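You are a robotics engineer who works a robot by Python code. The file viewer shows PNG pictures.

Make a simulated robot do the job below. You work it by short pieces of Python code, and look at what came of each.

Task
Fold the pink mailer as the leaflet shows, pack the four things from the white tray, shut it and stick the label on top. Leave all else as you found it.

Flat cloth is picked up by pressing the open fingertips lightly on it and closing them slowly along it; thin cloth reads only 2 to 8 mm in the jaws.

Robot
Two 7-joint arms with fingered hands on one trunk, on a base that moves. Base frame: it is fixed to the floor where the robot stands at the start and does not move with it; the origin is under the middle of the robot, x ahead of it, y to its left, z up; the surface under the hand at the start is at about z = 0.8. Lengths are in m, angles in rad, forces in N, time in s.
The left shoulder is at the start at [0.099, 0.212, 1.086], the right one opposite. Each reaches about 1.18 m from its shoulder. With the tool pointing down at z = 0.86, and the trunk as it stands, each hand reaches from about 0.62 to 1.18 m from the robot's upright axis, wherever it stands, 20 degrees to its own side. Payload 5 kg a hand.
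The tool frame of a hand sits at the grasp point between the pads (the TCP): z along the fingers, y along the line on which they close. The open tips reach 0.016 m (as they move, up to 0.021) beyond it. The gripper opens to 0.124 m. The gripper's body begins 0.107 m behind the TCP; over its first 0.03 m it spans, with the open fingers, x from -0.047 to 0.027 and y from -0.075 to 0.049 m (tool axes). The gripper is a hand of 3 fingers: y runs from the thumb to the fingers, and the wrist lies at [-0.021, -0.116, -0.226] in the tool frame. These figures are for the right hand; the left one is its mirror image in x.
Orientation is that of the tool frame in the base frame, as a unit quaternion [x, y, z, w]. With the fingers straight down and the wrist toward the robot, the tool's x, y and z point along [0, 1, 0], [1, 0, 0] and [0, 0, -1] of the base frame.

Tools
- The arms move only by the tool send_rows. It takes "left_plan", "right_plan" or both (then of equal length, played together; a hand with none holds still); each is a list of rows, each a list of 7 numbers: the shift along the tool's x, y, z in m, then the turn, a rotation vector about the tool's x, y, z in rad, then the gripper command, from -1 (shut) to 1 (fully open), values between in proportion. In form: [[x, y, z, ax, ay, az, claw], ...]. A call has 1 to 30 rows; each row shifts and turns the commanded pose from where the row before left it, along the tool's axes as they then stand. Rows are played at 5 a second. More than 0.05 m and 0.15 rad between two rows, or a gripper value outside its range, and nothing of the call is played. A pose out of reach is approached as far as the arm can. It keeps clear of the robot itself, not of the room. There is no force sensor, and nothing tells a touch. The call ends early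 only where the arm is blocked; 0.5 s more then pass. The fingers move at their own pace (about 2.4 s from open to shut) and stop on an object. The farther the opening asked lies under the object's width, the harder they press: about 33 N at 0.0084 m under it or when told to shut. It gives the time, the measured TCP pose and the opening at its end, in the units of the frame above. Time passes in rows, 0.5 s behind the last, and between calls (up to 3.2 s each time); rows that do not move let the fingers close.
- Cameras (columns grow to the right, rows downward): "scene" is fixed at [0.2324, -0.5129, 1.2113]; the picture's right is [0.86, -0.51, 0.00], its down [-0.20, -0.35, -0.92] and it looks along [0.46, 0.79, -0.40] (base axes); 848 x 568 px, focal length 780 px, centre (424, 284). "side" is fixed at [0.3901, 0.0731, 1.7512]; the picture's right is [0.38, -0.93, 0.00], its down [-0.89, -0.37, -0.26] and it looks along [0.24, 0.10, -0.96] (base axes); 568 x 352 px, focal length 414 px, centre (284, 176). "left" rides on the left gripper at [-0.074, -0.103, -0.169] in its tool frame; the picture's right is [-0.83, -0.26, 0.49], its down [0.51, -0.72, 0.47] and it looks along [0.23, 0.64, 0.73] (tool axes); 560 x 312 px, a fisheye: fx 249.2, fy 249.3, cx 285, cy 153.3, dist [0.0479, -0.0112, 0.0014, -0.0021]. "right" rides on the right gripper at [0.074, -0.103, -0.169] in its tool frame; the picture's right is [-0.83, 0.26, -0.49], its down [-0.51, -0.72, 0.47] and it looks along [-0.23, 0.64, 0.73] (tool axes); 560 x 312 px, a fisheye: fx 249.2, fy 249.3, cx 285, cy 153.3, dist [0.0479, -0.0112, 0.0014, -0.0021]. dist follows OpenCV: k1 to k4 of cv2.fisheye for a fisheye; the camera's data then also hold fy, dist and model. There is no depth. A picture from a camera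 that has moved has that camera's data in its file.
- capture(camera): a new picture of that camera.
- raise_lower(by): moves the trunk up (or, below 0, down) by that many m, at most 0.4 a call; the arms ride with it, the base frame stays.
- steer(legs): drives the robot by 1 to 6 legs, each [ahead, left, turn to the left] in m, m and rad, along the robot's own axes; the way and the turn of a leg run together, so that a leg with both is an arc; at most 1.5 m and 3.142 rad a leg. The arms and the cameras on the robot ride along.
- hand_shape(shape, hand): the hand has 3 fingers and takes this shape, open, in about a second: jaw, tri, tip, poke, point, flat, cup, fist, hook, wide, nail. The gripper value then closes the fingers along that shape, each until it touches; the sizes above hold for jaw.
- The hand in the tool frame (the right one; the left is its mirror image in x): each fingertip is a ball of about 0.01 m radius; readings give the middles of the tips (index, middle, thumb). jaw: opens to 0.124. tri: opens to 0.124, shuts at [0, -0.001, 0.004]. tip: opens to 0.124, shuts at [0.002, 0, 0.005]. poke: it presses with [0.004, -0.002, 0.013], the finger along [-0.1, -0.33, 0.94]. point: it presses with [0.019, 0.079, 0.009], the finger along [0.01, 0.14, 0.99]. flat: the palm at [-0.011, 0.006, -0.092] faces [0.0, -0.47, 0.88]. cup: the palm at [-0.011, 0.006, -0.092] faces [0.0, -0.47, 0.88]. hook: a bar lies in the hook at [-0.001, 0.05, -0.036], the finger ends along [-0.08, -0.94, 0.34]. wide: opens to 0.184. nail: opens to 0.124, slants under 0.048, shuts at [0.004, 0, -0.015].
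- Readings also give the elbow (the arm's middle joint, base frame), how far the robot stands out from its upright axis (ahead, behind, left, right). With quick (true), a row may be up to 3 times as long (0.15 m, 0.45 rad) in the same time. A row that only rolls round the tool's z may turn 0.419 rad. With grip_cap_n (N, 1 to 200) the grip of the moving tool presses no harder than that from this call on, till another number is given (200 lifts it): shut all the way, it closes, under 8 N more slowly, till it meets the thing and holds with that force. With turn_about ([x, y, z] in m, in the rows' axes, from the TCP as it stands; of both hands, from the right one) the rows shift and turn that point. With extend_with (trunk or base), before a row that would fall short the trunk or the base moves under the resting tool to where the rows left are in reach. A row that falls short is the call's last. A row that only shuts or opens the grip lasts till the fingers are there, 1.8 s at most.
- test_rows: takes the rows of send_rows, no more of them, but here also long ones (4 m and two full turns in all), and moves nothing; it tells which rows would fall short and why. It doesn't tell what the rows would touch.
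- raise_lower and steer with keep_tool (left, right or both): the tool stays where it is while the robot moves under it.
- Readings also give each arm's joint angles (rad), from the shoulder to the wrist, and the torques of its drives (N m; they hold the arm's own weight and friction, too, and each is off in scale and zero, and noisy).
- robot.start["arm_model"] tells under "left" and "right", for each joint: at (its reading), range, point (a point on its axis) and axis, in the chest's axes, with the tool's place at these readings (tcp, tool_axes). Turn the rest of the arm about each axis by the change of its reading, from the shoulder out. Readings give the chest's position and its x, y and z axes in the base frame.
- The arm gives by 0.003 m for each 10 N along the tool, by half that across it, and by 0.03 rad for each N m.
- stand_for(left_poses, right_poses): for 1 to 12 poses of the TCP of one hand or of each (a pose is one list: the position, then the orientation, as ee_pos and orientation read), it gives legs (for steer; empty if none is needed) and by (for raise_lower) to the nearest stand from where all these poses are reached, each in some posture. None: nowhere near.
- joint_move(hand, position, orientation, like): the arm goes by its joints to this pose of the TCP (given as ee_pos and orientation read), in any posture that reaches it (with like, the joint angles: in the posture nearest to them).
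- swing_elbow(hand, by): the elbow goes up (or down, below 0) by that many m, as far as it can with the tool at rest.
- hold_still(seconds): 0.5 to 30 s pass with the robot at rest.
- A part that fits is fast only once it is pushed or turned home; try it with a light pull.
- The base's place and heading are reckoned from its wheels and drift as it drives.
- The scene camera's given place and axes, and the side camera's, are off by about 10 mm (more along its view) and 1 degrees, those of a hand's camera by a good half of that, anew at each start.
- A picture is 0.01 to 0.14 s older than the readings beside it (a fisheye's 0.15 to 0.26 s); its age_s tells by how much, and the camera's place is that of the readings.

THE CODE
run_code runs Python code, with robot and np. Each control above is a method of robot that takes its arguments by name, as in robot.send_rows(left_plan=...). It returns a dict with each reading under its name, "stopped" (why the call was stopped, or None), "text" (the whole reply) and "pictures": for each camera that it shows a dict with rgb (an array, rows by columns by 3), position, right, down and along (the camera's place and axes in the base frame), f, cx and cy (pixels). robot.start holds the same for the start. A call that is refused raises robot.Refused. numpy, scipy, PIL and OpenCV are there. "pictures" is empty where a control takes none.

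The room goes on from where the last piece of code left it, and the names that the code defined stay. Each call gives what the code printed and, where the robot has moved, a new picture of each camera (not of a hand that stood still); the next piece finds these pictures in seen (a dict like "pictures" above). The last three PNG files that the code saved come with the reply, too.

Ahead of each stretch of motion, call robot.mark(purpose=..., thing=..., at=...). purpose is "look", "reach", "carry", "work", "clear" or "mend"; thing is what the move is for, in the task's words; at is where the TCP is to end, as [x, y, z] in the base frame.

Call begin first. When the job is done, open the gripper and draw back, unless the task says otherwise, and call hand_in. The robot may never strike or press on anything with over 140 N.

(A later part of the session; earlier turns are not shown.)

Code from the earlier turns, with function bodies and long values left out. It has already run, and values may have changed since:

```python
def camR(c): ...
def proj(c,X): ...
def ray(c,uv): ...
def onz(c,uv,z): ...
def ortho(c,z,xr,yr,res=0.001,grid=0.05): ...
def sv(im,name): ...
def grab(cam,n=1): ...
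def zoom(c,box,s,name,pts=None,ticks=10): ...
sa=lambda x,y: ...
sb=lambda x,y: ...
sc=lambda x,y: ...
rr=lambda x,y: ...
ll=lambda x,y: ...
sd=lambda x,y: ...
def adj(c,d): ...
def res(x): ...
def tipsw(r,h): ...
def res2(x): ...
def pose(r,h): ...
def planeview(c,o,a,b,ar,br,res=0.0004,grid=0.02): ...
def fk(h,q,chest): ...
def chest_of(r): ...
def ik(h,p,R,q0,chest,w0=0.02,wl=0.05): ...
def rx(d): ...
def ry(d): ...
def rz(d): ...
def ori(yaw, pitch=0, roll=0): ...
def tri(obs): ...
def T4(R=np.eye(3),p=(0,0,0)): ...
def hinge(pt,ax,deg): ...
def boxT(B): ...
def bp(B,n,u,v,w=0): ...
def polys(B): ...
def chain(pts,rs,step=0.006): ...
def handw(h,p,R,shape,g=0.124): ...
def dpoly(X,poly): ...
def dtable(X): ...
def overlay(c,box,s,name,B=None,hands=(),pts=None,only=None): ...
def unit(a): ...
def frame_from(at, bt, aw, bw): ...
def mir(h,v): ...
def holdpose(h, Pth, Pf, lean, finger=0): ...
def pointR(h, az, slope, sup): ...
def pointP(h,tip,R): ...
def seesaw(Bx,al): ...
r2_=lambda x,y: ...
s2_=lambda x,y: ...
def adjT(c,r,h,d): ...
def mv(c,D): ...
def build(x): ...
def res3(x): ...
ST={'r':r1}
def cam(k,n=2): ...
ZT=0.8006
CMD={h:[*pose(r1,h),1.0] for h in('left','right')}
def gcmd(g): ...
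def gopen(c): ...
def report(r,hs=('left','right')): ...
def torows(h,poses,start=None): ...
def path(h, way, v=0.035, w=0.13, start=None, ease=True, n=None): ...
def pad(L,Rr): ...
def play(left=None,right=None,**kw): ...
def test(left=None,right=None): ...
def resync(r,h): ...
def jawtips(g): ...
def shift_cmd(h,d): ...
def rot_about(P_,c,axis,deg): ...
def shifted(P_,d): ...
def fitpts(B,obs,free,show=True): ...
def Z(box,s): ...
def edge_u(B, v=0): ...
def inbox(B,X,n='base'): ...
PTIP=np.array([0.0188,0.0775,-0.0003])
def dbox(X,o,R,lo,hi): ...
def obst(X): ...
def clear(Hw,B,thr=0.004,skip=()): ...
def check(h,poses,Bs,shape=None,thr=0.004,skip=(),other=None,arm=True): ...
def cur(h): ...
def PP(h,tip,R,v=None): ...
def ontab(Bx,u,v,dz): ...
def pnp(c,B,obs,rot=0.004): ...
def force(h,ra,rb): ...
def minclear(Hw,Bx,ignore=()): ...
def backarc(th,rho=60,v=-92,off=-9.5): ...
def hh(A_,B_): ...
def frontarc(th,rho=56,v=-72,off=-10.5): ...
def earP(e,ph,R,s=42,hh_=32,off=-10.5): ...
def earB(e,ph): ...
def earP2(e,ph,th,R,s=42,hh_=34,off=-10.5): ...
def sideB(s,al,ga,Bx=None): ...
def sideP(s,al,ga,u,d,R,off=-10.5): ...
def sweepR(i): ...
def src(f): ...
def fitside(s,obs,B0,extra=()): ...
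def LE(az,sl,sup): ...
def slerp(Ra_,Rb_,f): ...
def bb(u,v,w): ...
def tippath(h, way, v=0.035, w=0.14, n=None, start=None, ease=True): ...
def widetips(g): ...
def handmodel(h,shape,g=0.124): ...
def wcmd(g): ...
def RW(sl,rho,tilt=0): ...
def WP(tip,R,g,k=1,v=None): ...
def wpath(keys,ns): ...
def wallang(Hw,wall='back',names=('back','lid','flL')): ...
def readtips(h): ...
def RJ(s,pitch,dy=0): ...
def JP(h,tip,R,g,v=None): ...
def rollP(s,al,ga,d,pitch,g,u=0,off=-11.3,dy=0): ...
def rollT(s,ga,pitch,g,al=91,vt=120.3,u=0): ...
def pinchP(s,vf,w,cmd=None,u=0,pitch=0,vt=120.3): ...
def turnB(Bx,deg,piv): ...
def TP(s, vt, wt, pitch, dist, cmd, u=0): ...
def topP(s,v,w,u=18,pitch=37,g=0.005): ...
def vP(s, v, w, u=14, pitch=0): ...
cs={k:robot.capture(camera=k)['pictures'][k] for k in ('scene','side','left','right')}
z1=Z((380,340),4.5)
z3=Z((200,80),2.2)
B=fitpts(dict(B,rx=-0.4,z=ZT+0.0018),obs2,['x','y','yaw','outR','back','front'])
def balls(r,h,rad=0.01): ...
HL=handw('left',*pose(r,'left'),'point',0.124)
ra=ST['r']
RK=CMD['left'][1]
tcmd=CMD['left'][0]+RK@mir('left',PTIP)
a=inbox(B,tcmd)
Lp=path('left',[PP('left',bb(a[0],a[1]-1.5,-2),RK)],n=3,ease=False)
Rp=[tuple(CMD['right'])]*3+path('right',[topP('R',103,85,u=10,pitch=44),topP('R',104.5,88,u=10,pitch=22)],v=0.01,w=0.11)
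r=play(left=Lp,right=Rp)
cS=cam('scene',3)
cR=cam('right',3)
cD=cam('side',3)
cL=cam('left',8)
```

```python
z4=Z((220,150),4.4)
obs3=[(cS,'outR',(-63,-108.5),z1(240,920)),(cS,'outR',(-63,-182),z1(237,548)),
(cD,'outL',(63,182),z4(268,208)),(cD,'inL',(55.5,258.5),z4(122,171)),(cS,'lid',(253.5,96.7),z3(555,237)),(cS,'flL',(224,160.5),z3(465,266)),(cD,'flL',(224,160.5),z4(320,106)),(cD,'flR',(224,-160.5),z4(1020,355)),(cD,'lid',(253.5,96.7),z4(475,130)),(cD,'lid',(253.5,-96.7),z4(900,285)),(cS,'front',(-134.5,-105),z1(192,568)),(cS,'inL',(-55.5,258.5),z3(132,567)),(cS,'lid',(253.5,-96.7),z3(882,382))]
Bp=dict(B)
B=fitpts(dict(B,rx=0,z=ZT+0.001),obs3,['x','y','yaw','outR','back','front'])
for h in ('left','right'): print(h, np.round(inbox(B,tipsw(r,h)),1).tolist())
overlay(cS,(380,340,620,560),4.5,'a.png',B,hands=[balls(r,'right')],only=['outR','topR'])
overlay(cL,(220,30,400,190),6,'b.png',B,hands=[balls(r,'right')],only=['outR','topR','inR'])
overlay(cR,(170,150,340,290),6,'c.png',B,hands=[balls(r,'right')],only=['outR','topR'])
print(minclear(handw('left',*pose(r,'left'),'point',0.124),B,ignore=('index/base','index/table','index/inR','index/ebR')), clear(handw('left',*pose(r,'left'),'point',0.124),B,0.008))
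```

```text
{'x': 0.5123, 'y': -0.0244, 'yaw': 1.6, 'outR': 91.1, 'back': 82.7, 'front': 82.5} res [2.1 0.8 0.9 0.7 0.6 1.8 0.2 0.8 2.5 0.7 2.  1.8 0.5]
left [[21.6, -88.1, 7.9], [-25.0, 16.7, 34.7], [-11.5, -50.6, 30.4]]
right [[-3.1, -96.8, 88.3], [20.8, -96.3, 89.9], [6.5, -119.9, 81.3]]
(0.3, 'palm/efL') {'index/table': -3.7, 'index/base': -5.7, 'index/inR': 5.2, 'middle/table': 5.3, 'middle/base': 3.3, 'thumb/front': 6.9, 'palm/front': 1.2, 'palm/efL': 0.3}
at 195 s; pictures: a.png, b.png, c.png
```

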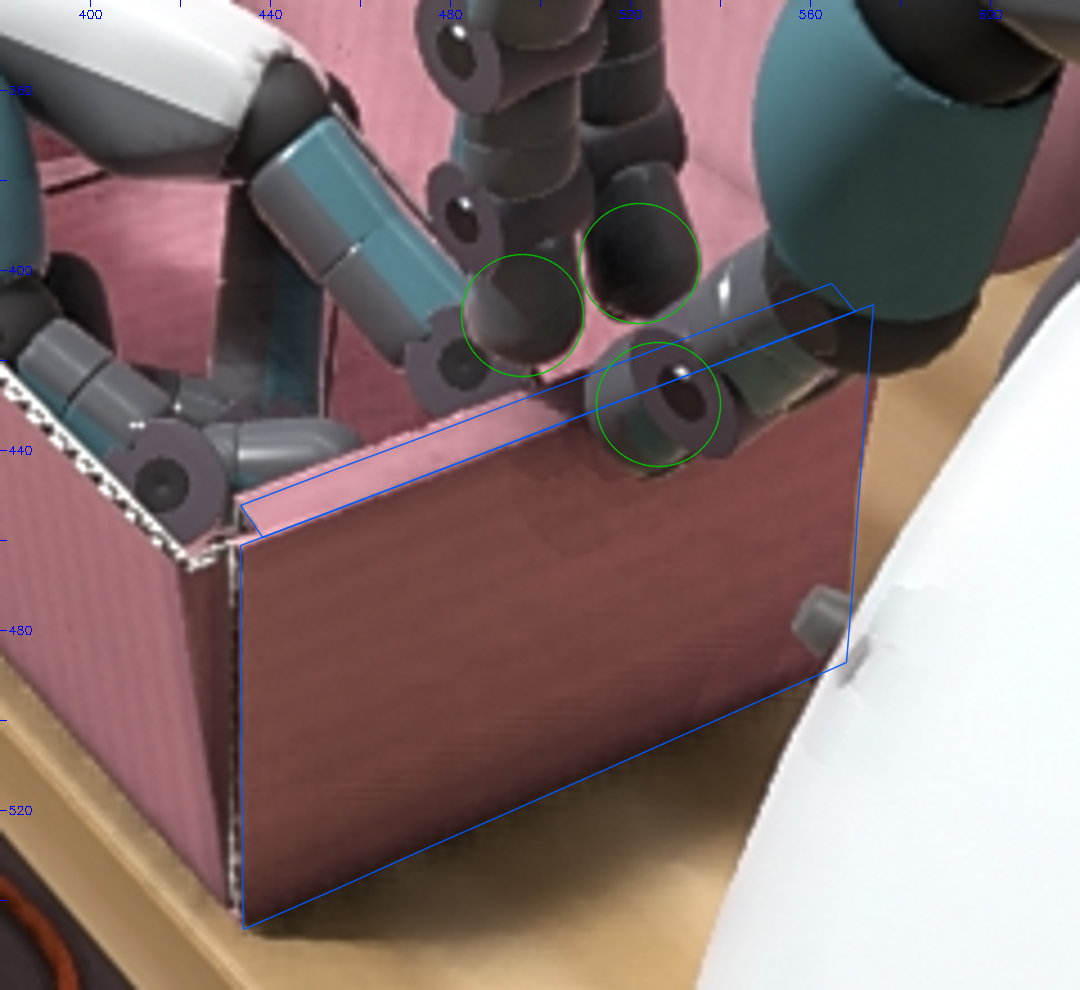

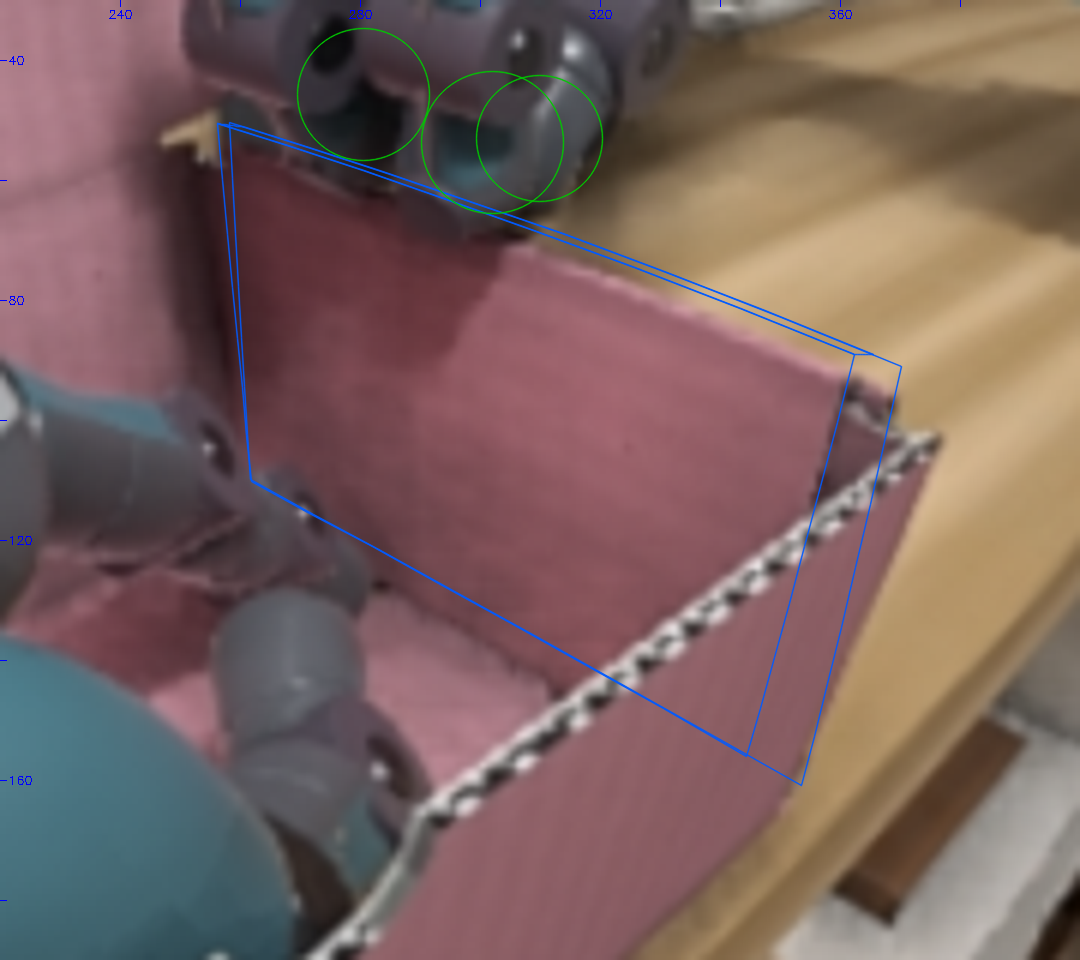

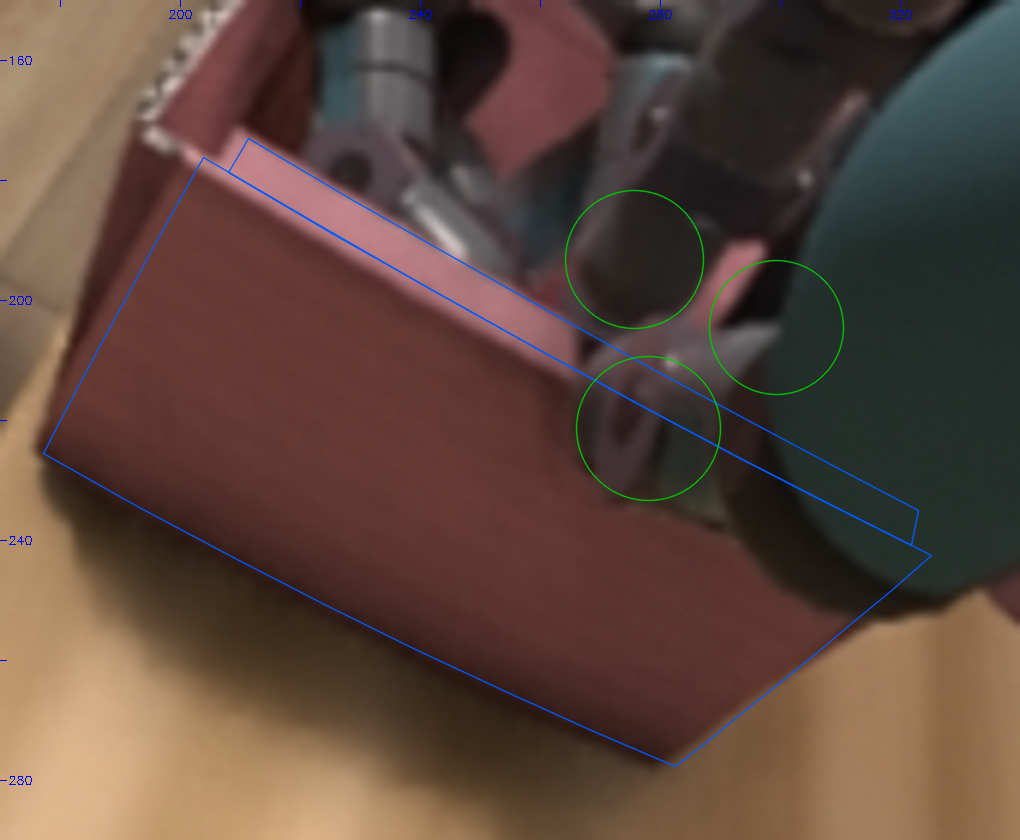

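```python
def boost(im,lo=20,hi=190): return np.clip((im.astype(float)-lo)/(hi-lo)*255,0,255).astype('uint8')
a=zoom(cs['left'],(275,120,335,165),9,None,ticks=0); b=zoom(cL,(275,116,335,161),9,None,ticks=0)
sv(boost(np.hstack([a,b])),'a.png')
zoom(cD,(360,235,410,300),14,'b.png')
```

```text
at 195 s; pictures: a.png, b.png
```

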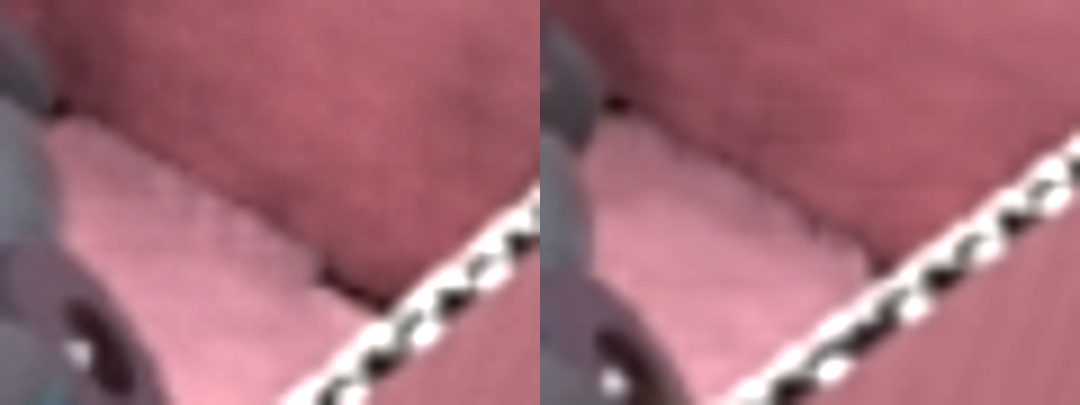

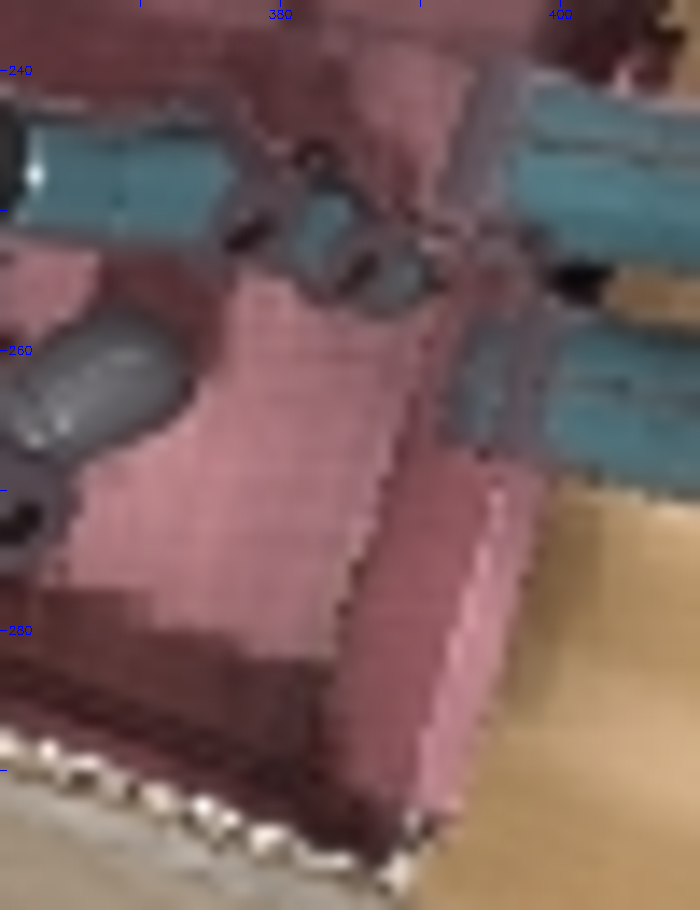

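```python
ra=ST['r']
a=inbox(B,CMD['left'][0]+RK@mir('left',PTIP)); print(a)
Rp=path('right',[topP('R',102,88,u=10,pitch=22)],n=1,ease=False)
Rp+=path('right',[topP('R',102,77,u=10,pitch=22)],start=Rp[-1],n=3,ease=False)
Lp=[tuple(CMD['left'])]*4+path('left',[PP('left',bb(a[0],a[1]-12,a[2]+2),RK)],n=3,ease=False)
robot.mark(purpose='work',thing='right inner wall of the pink mailer',at=Rp[-1][0].tolist())
r=play(left=Lp,right=Rp)
print('F left change',force('left',ra,r),'F right',force('right',ra,r))
for h in ('left','right'): print(h, np.round(inbox(B,tipsw(r,h)),1).tolist())
cS=cam('scene',3); cL0=cL; cL=cam('left',8); cR=cam('right',3)
overlay(cS,(380,340,620,560),4.5,'a.png',B,hands=[balls(r,'right')],only=['outR','topR'])
overlay(cL,(220,30,400,190),6,'b.png',None)
sv(boost(np.hstack([zoom(cL0,(275,116,335,161),9,None,ticks=0),zoom(cL,(275,116,335,161),9,None,ticks=0)])),'c.png')
```

```text
[ 14.9533 -87.0945  -0.5298]
left p [ 0.4762 -0.0665  0.7932] err mm [5.  5.3 7.1] deg [-1.7 -2.   1.2] w 0.1189 q [ 1.44  0.54 -0.83  1.82  1.13 -1.01  0.57] tq [23.89, -0.59, 6.01, 8.72, 0.92, -1.49, -0.35]
right p [ 0.5217 -0.1385  0.8875] err mm [0.3 1.1 9. ] deg [ 0.5 -0.6 -0.1] w 0.004 q [ 1.68  0.72 -0.79  1.45  2.01 -1.36 -1.04] tq [42.37, 9.68, 8.02, 5.12, -0.89, -0.87, -0.12]
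t 196.9 stopped None chest [-0.196, 0.0, 1.0974]
F left change [2.1 9.6 5.6] F right [ 2.6 -4.  17.7]
left [[20.7, -89.5, 9.3], [-25.2, 9.5, 39.6], [-9.2, -58.6, 35.9]]
right [[-1.7, -101.2, 84.8], [22.7, -102.7, 85.7], [6.4, -125.4, 78.2]]
at 197 s; pictures: scene, right, left, side, a.png, b.png, c.png
```

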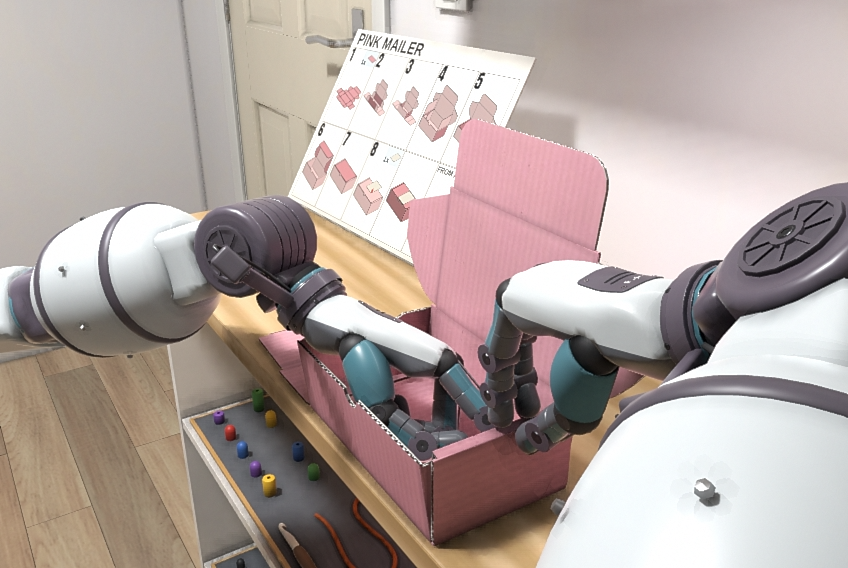

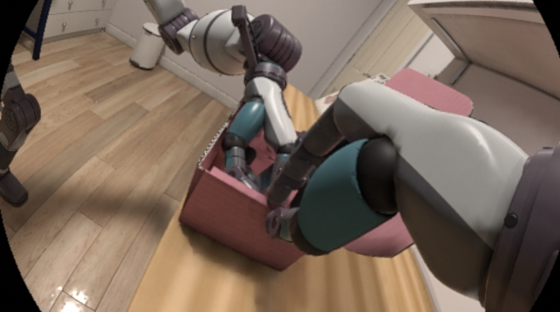

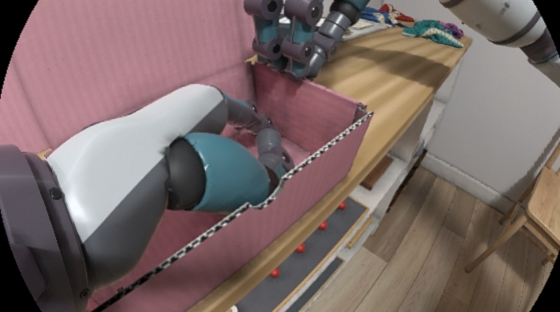

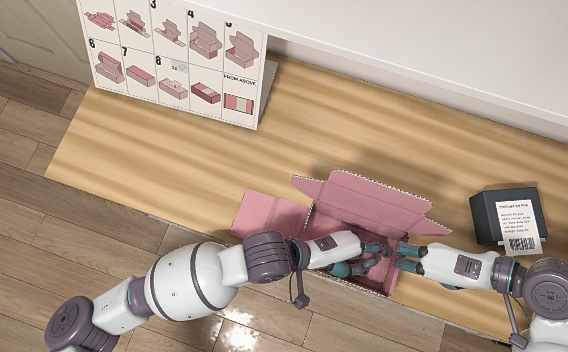

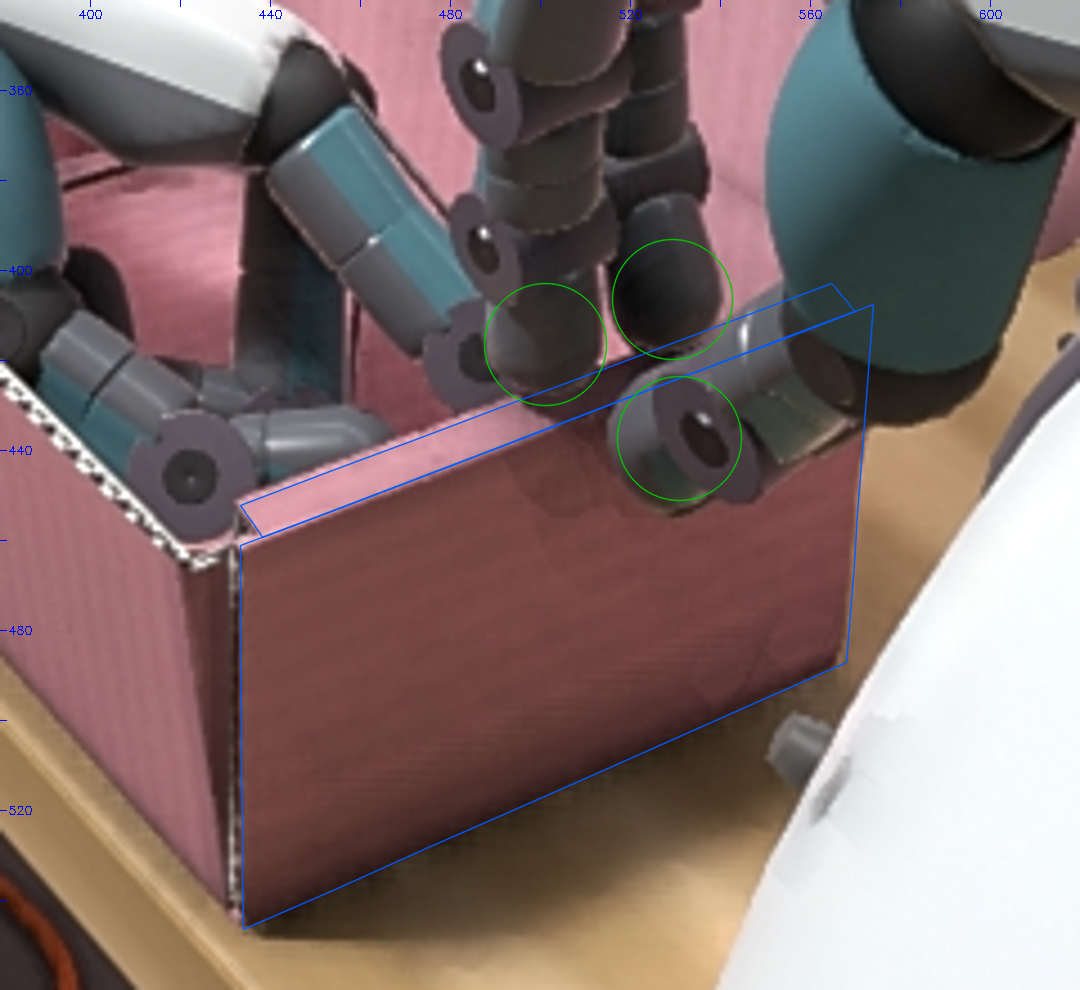

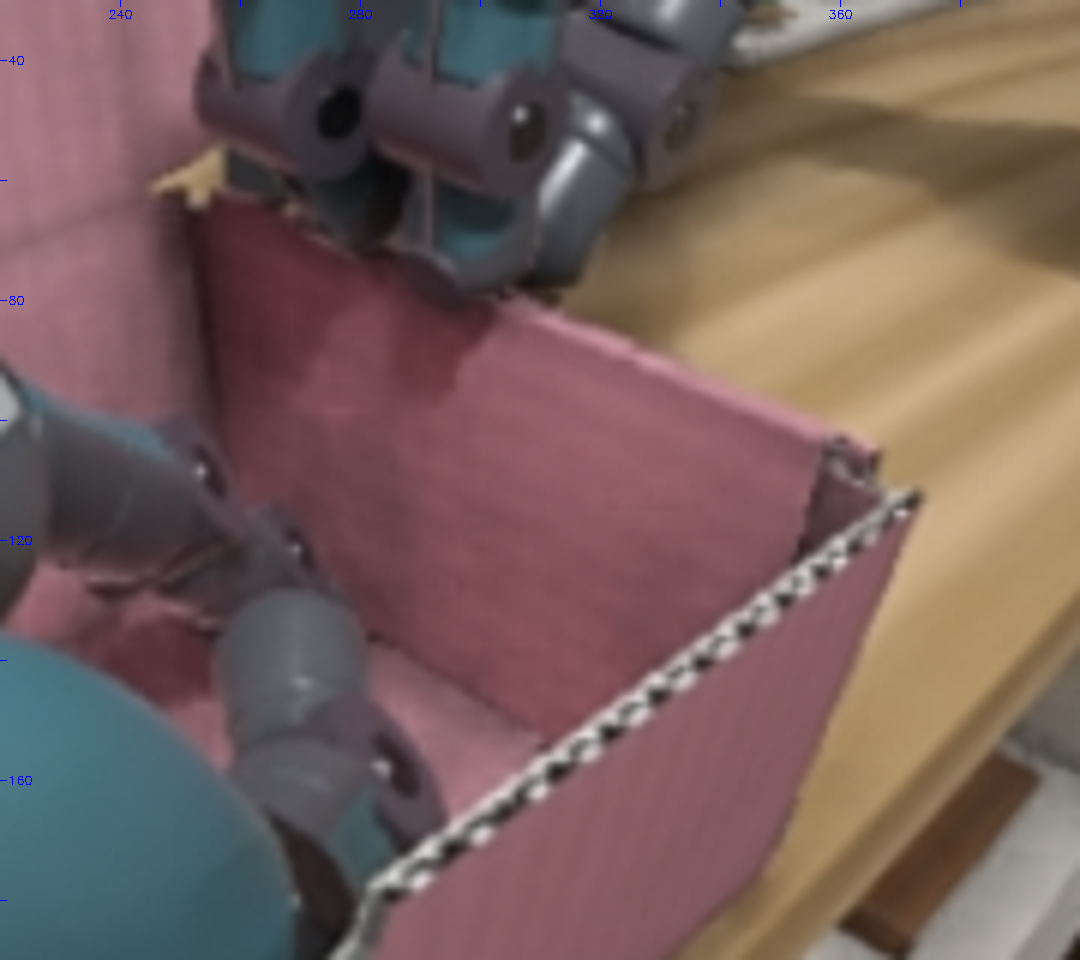

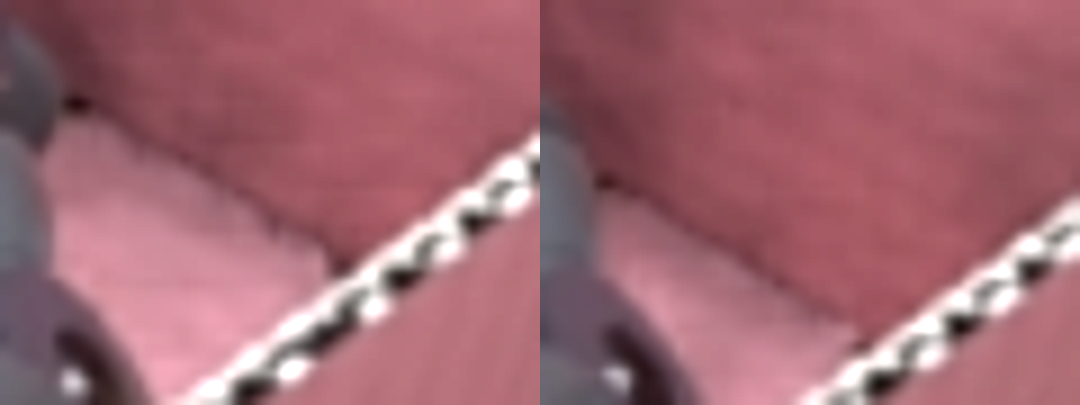

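```python
rb=ST['r']
a=inbox(B,CMD['left'][0]+RK@mir('left',PTIP)); print(a)
Rp=path('right',[topP('R',104,61,u=10,pitch=22)],n=5,ease=False)
Lp=path('left',[PP('left',bb(a[0],a[1]-6,a[2]+2),RK)],n=3,ease=False)
robot.mark(purpose='work',thing='right inner wall of the pink mailer',at=Rp[-1][0].tolist())
r=play(left=Lp,right=Rp)
print('F left change',force('left',ra,r),'F right',force('right',ra,r))
for h in ('left','right'): print(h, np.round(inbox(B,tipsw(r,h)),1).tolist())
print(r['text'][:300])
cS=cam('scene',3); cL0=cL; cL=cam('left',8); cR=cam('right',3)
overlay(cS,(380,340,620,560),4.5,'a.png',B,hands=[balls(r,'right')],only=['outR','topR'])
overlay(cL,(220,30,400,190),6,'b.png',None)
sv(boost(np.hstack([zoom(cL0,(275,122,335,167),9,None,ticks=0),zoom(cL,(275,122,335,167),9,None,ticks=0)])),'c.png')
```

```text
[ 14.9533 -99.0945   1.4702]
left p [ 0.4748 -0.0752  0.7922] err mm [3.5 2.6 4.1] deg [-1.2 -1.3  0.5] w 0.1189 q [ 1.44  0.53 -0.83  1.81  1.13 -1.02  0.58] tq [28.01, 1.53, 10.85, 7.91, 0.37, -0.34, -0.26]
right p [ 0.5219 -0.1434  0.8656] err mm [ 0.5 -1.8  3.1] deg [-0.1  0.   0.1] w 0.0063 q [ 1.66  0.72 -0.8   1.44  2.   -1.36 -1.06] tq [51.96, 7.32, 13.0, 8.34, 0.63, 0.28, 0.1]
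t 198.4 stopped None chest [-0.1942, -0.0002, 1.0971]
F left change [0.2 5.6 0.5] F right [ 1.8 -4.9  8.2]
left [[16.1, -100.9, 9.2], [-25.6, 0.2, 38.9], [-10.5, -68.0, 34.5]]
right [[-2.8, -105.1, 64.0], [22.5, -104.8, 63.6], [6.5, -130.9, 54.9]]
time: 198.4
left_ee_pos: [0.4748, -0.0752, 0.7922]
left_orientation: [0.832, 0.471, -0.221, 0.193]
left_grip_width: 0.1189
left_shape: point
left_fingertips: [[-0.019, 0.0749, 0.0004], [0.014, -0.0085, -0.0688], [-0.0231, 0.0384, -0.0324]]
left_joint angles: [1.445, 0.527, -0.834, 1.812, 1.127, -1.0
at 198 s; pictures: scene, right, left, side, a.png, b.png, c.png
```

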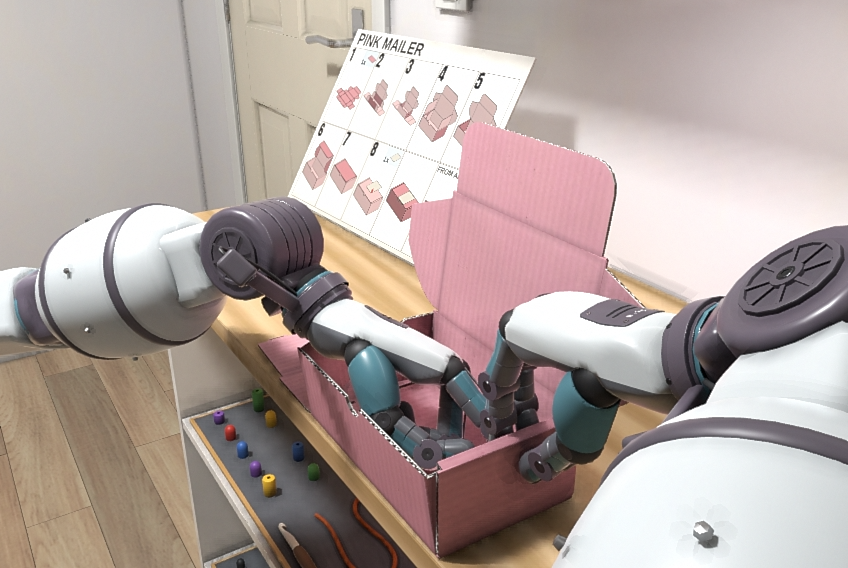

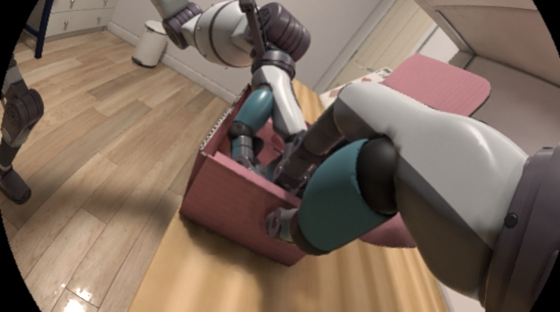

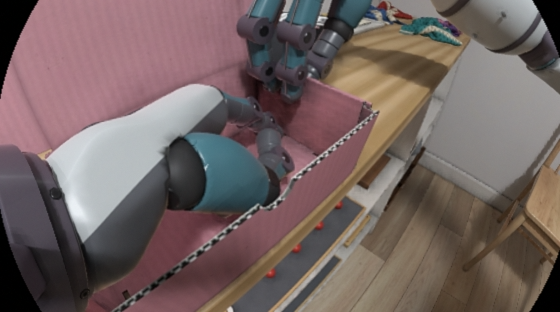

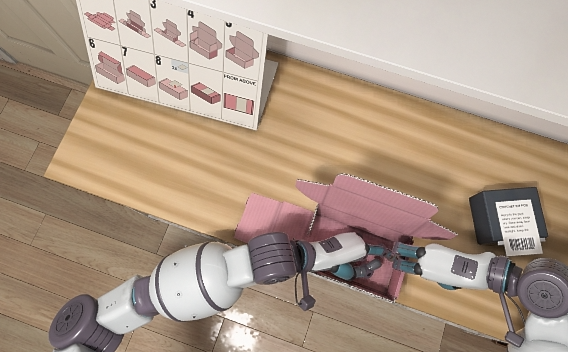

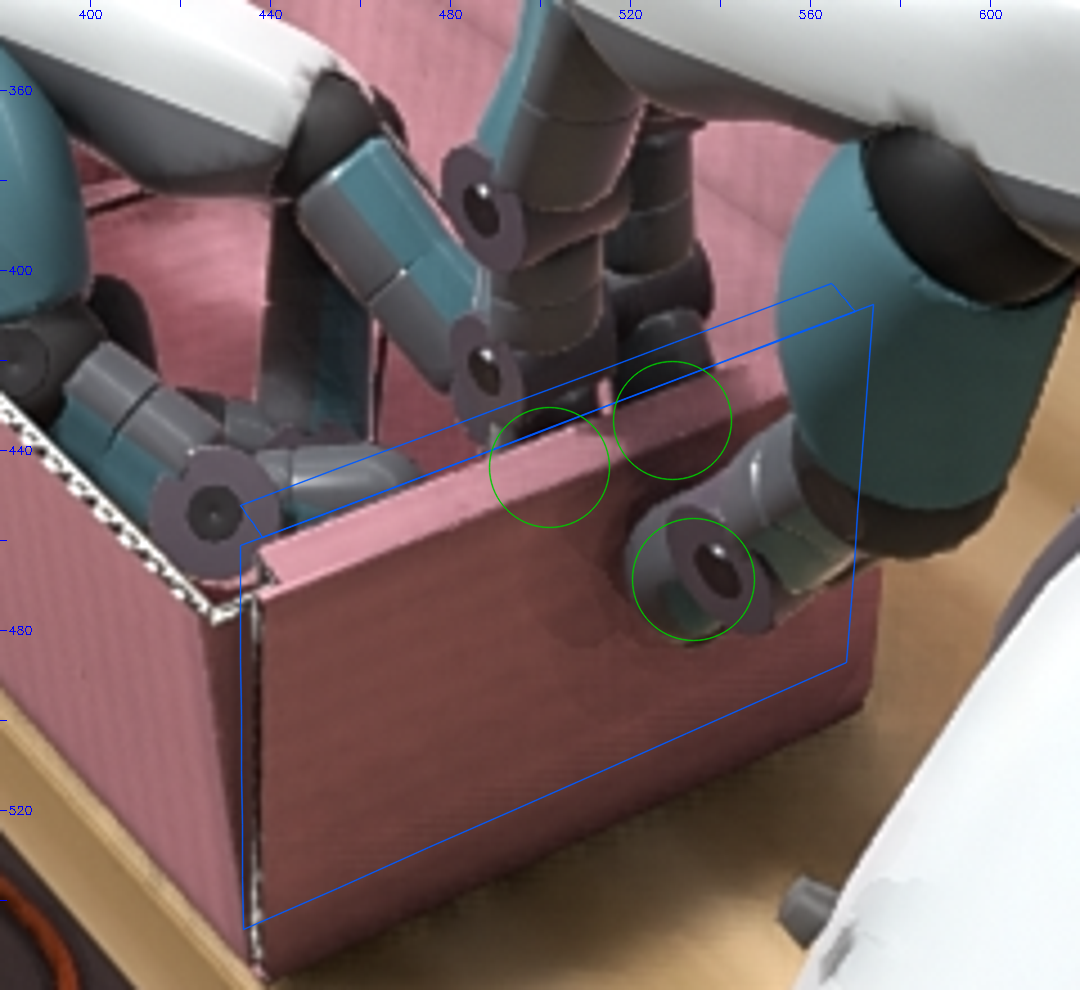

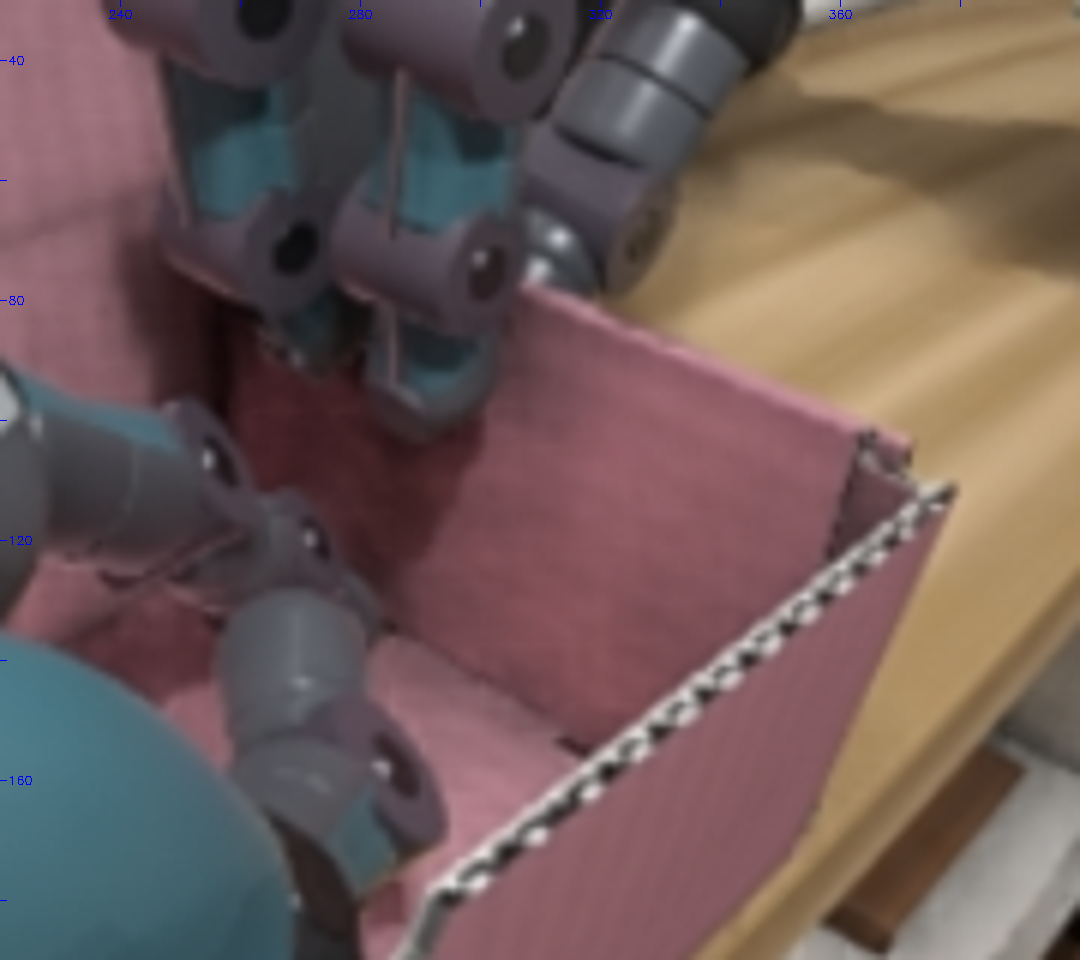

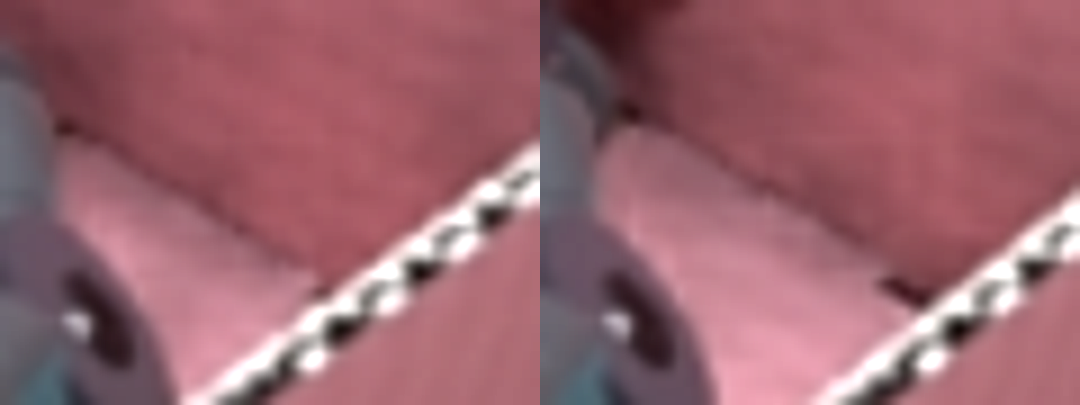

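```python
cS=cam('scene',8)
a=zoom(cs['scene'],(410,432,450,472),13,None,ticks=0); b=zoom(cS,(420,449,460,489),13,None,ticks=0)
sv(np.hstack([a,b]),'a.png')
a=zoom(cs['left'],(345,90,385,130),13,None,ticks=0); b=zoom(cL,(348,90,388,130),13,None,ticks=0)
sv(np.hstack([a,b]),'b.png')
print(r['right_fingertips'],r['right_grip_width'])
```

```text
[[0.0092, 0.0131, 0.0053], [-0.0161, 0.0132, 0.0057], [-0.0001, -0.0142, 0.0041]] 0.0063
at 198 s; pictures: a.png, b.png
```

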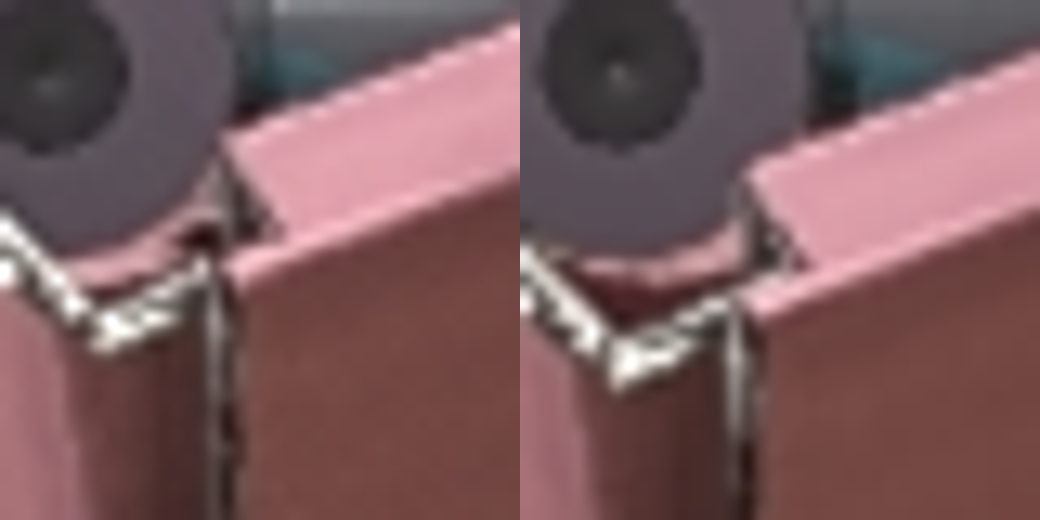

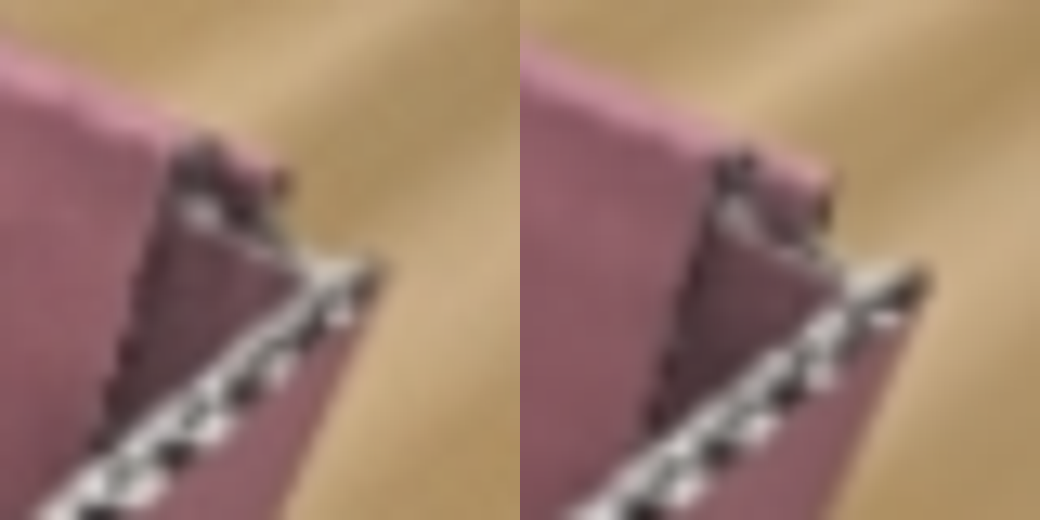

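```python
rb=ST['r']
Lp=path('left',[PP('left',bb(16,-100,13),RK),PP('left',bb(16,-90,15),RK)],n=3,ease=False)
robot.mark(purpose='work',thing='right inner wall of the pink mailer',at=Lp[-1][0].tolist())
r=play(left=Lp)
print('F left change',force('left',rb,r))
for h in ('left','right'): print(h, np.round(inbox(B,tipsw(r,h)),1).tolist())
cS=cam('scene',3); cL0=cL; cL=cam('left',8); cR=cam('right',3); cD=cam('side',4)
overlay(cL,(220,30,400,190),6,'b.png',None)
zoom(cD,(355,235,415,305),14,'c.png')
```

```text
left p [ 0.4737 -0.0619  0.7974] err mm [ 1.7  0.8 -2.2] deg [ 0.1 -0.1  0.2] w 0.0 q [ 1.46  0.55 -0.83  1.81  1.17 -1.06  0.57] tq [35.23, 4.37, 19.55, 9.18, 0.19, 1.84, -0.1]
t 200.4 stopped None chest [-0.1947, -0.0007, 1.0968]
F left change [ -0.2  -7.  -11.4]
left [[16.7, -89.0, 12.9], [-25.1, 12.3, 45.0], [-10.5, -55.9, 38.6]]
right [[-2.5, -105.2, 63.7], [22.8, -104.9, 63.3], [6.8, -131.0, 54.6]]
at 200 s; pictures: scene, left, side, b.png, c.png
```

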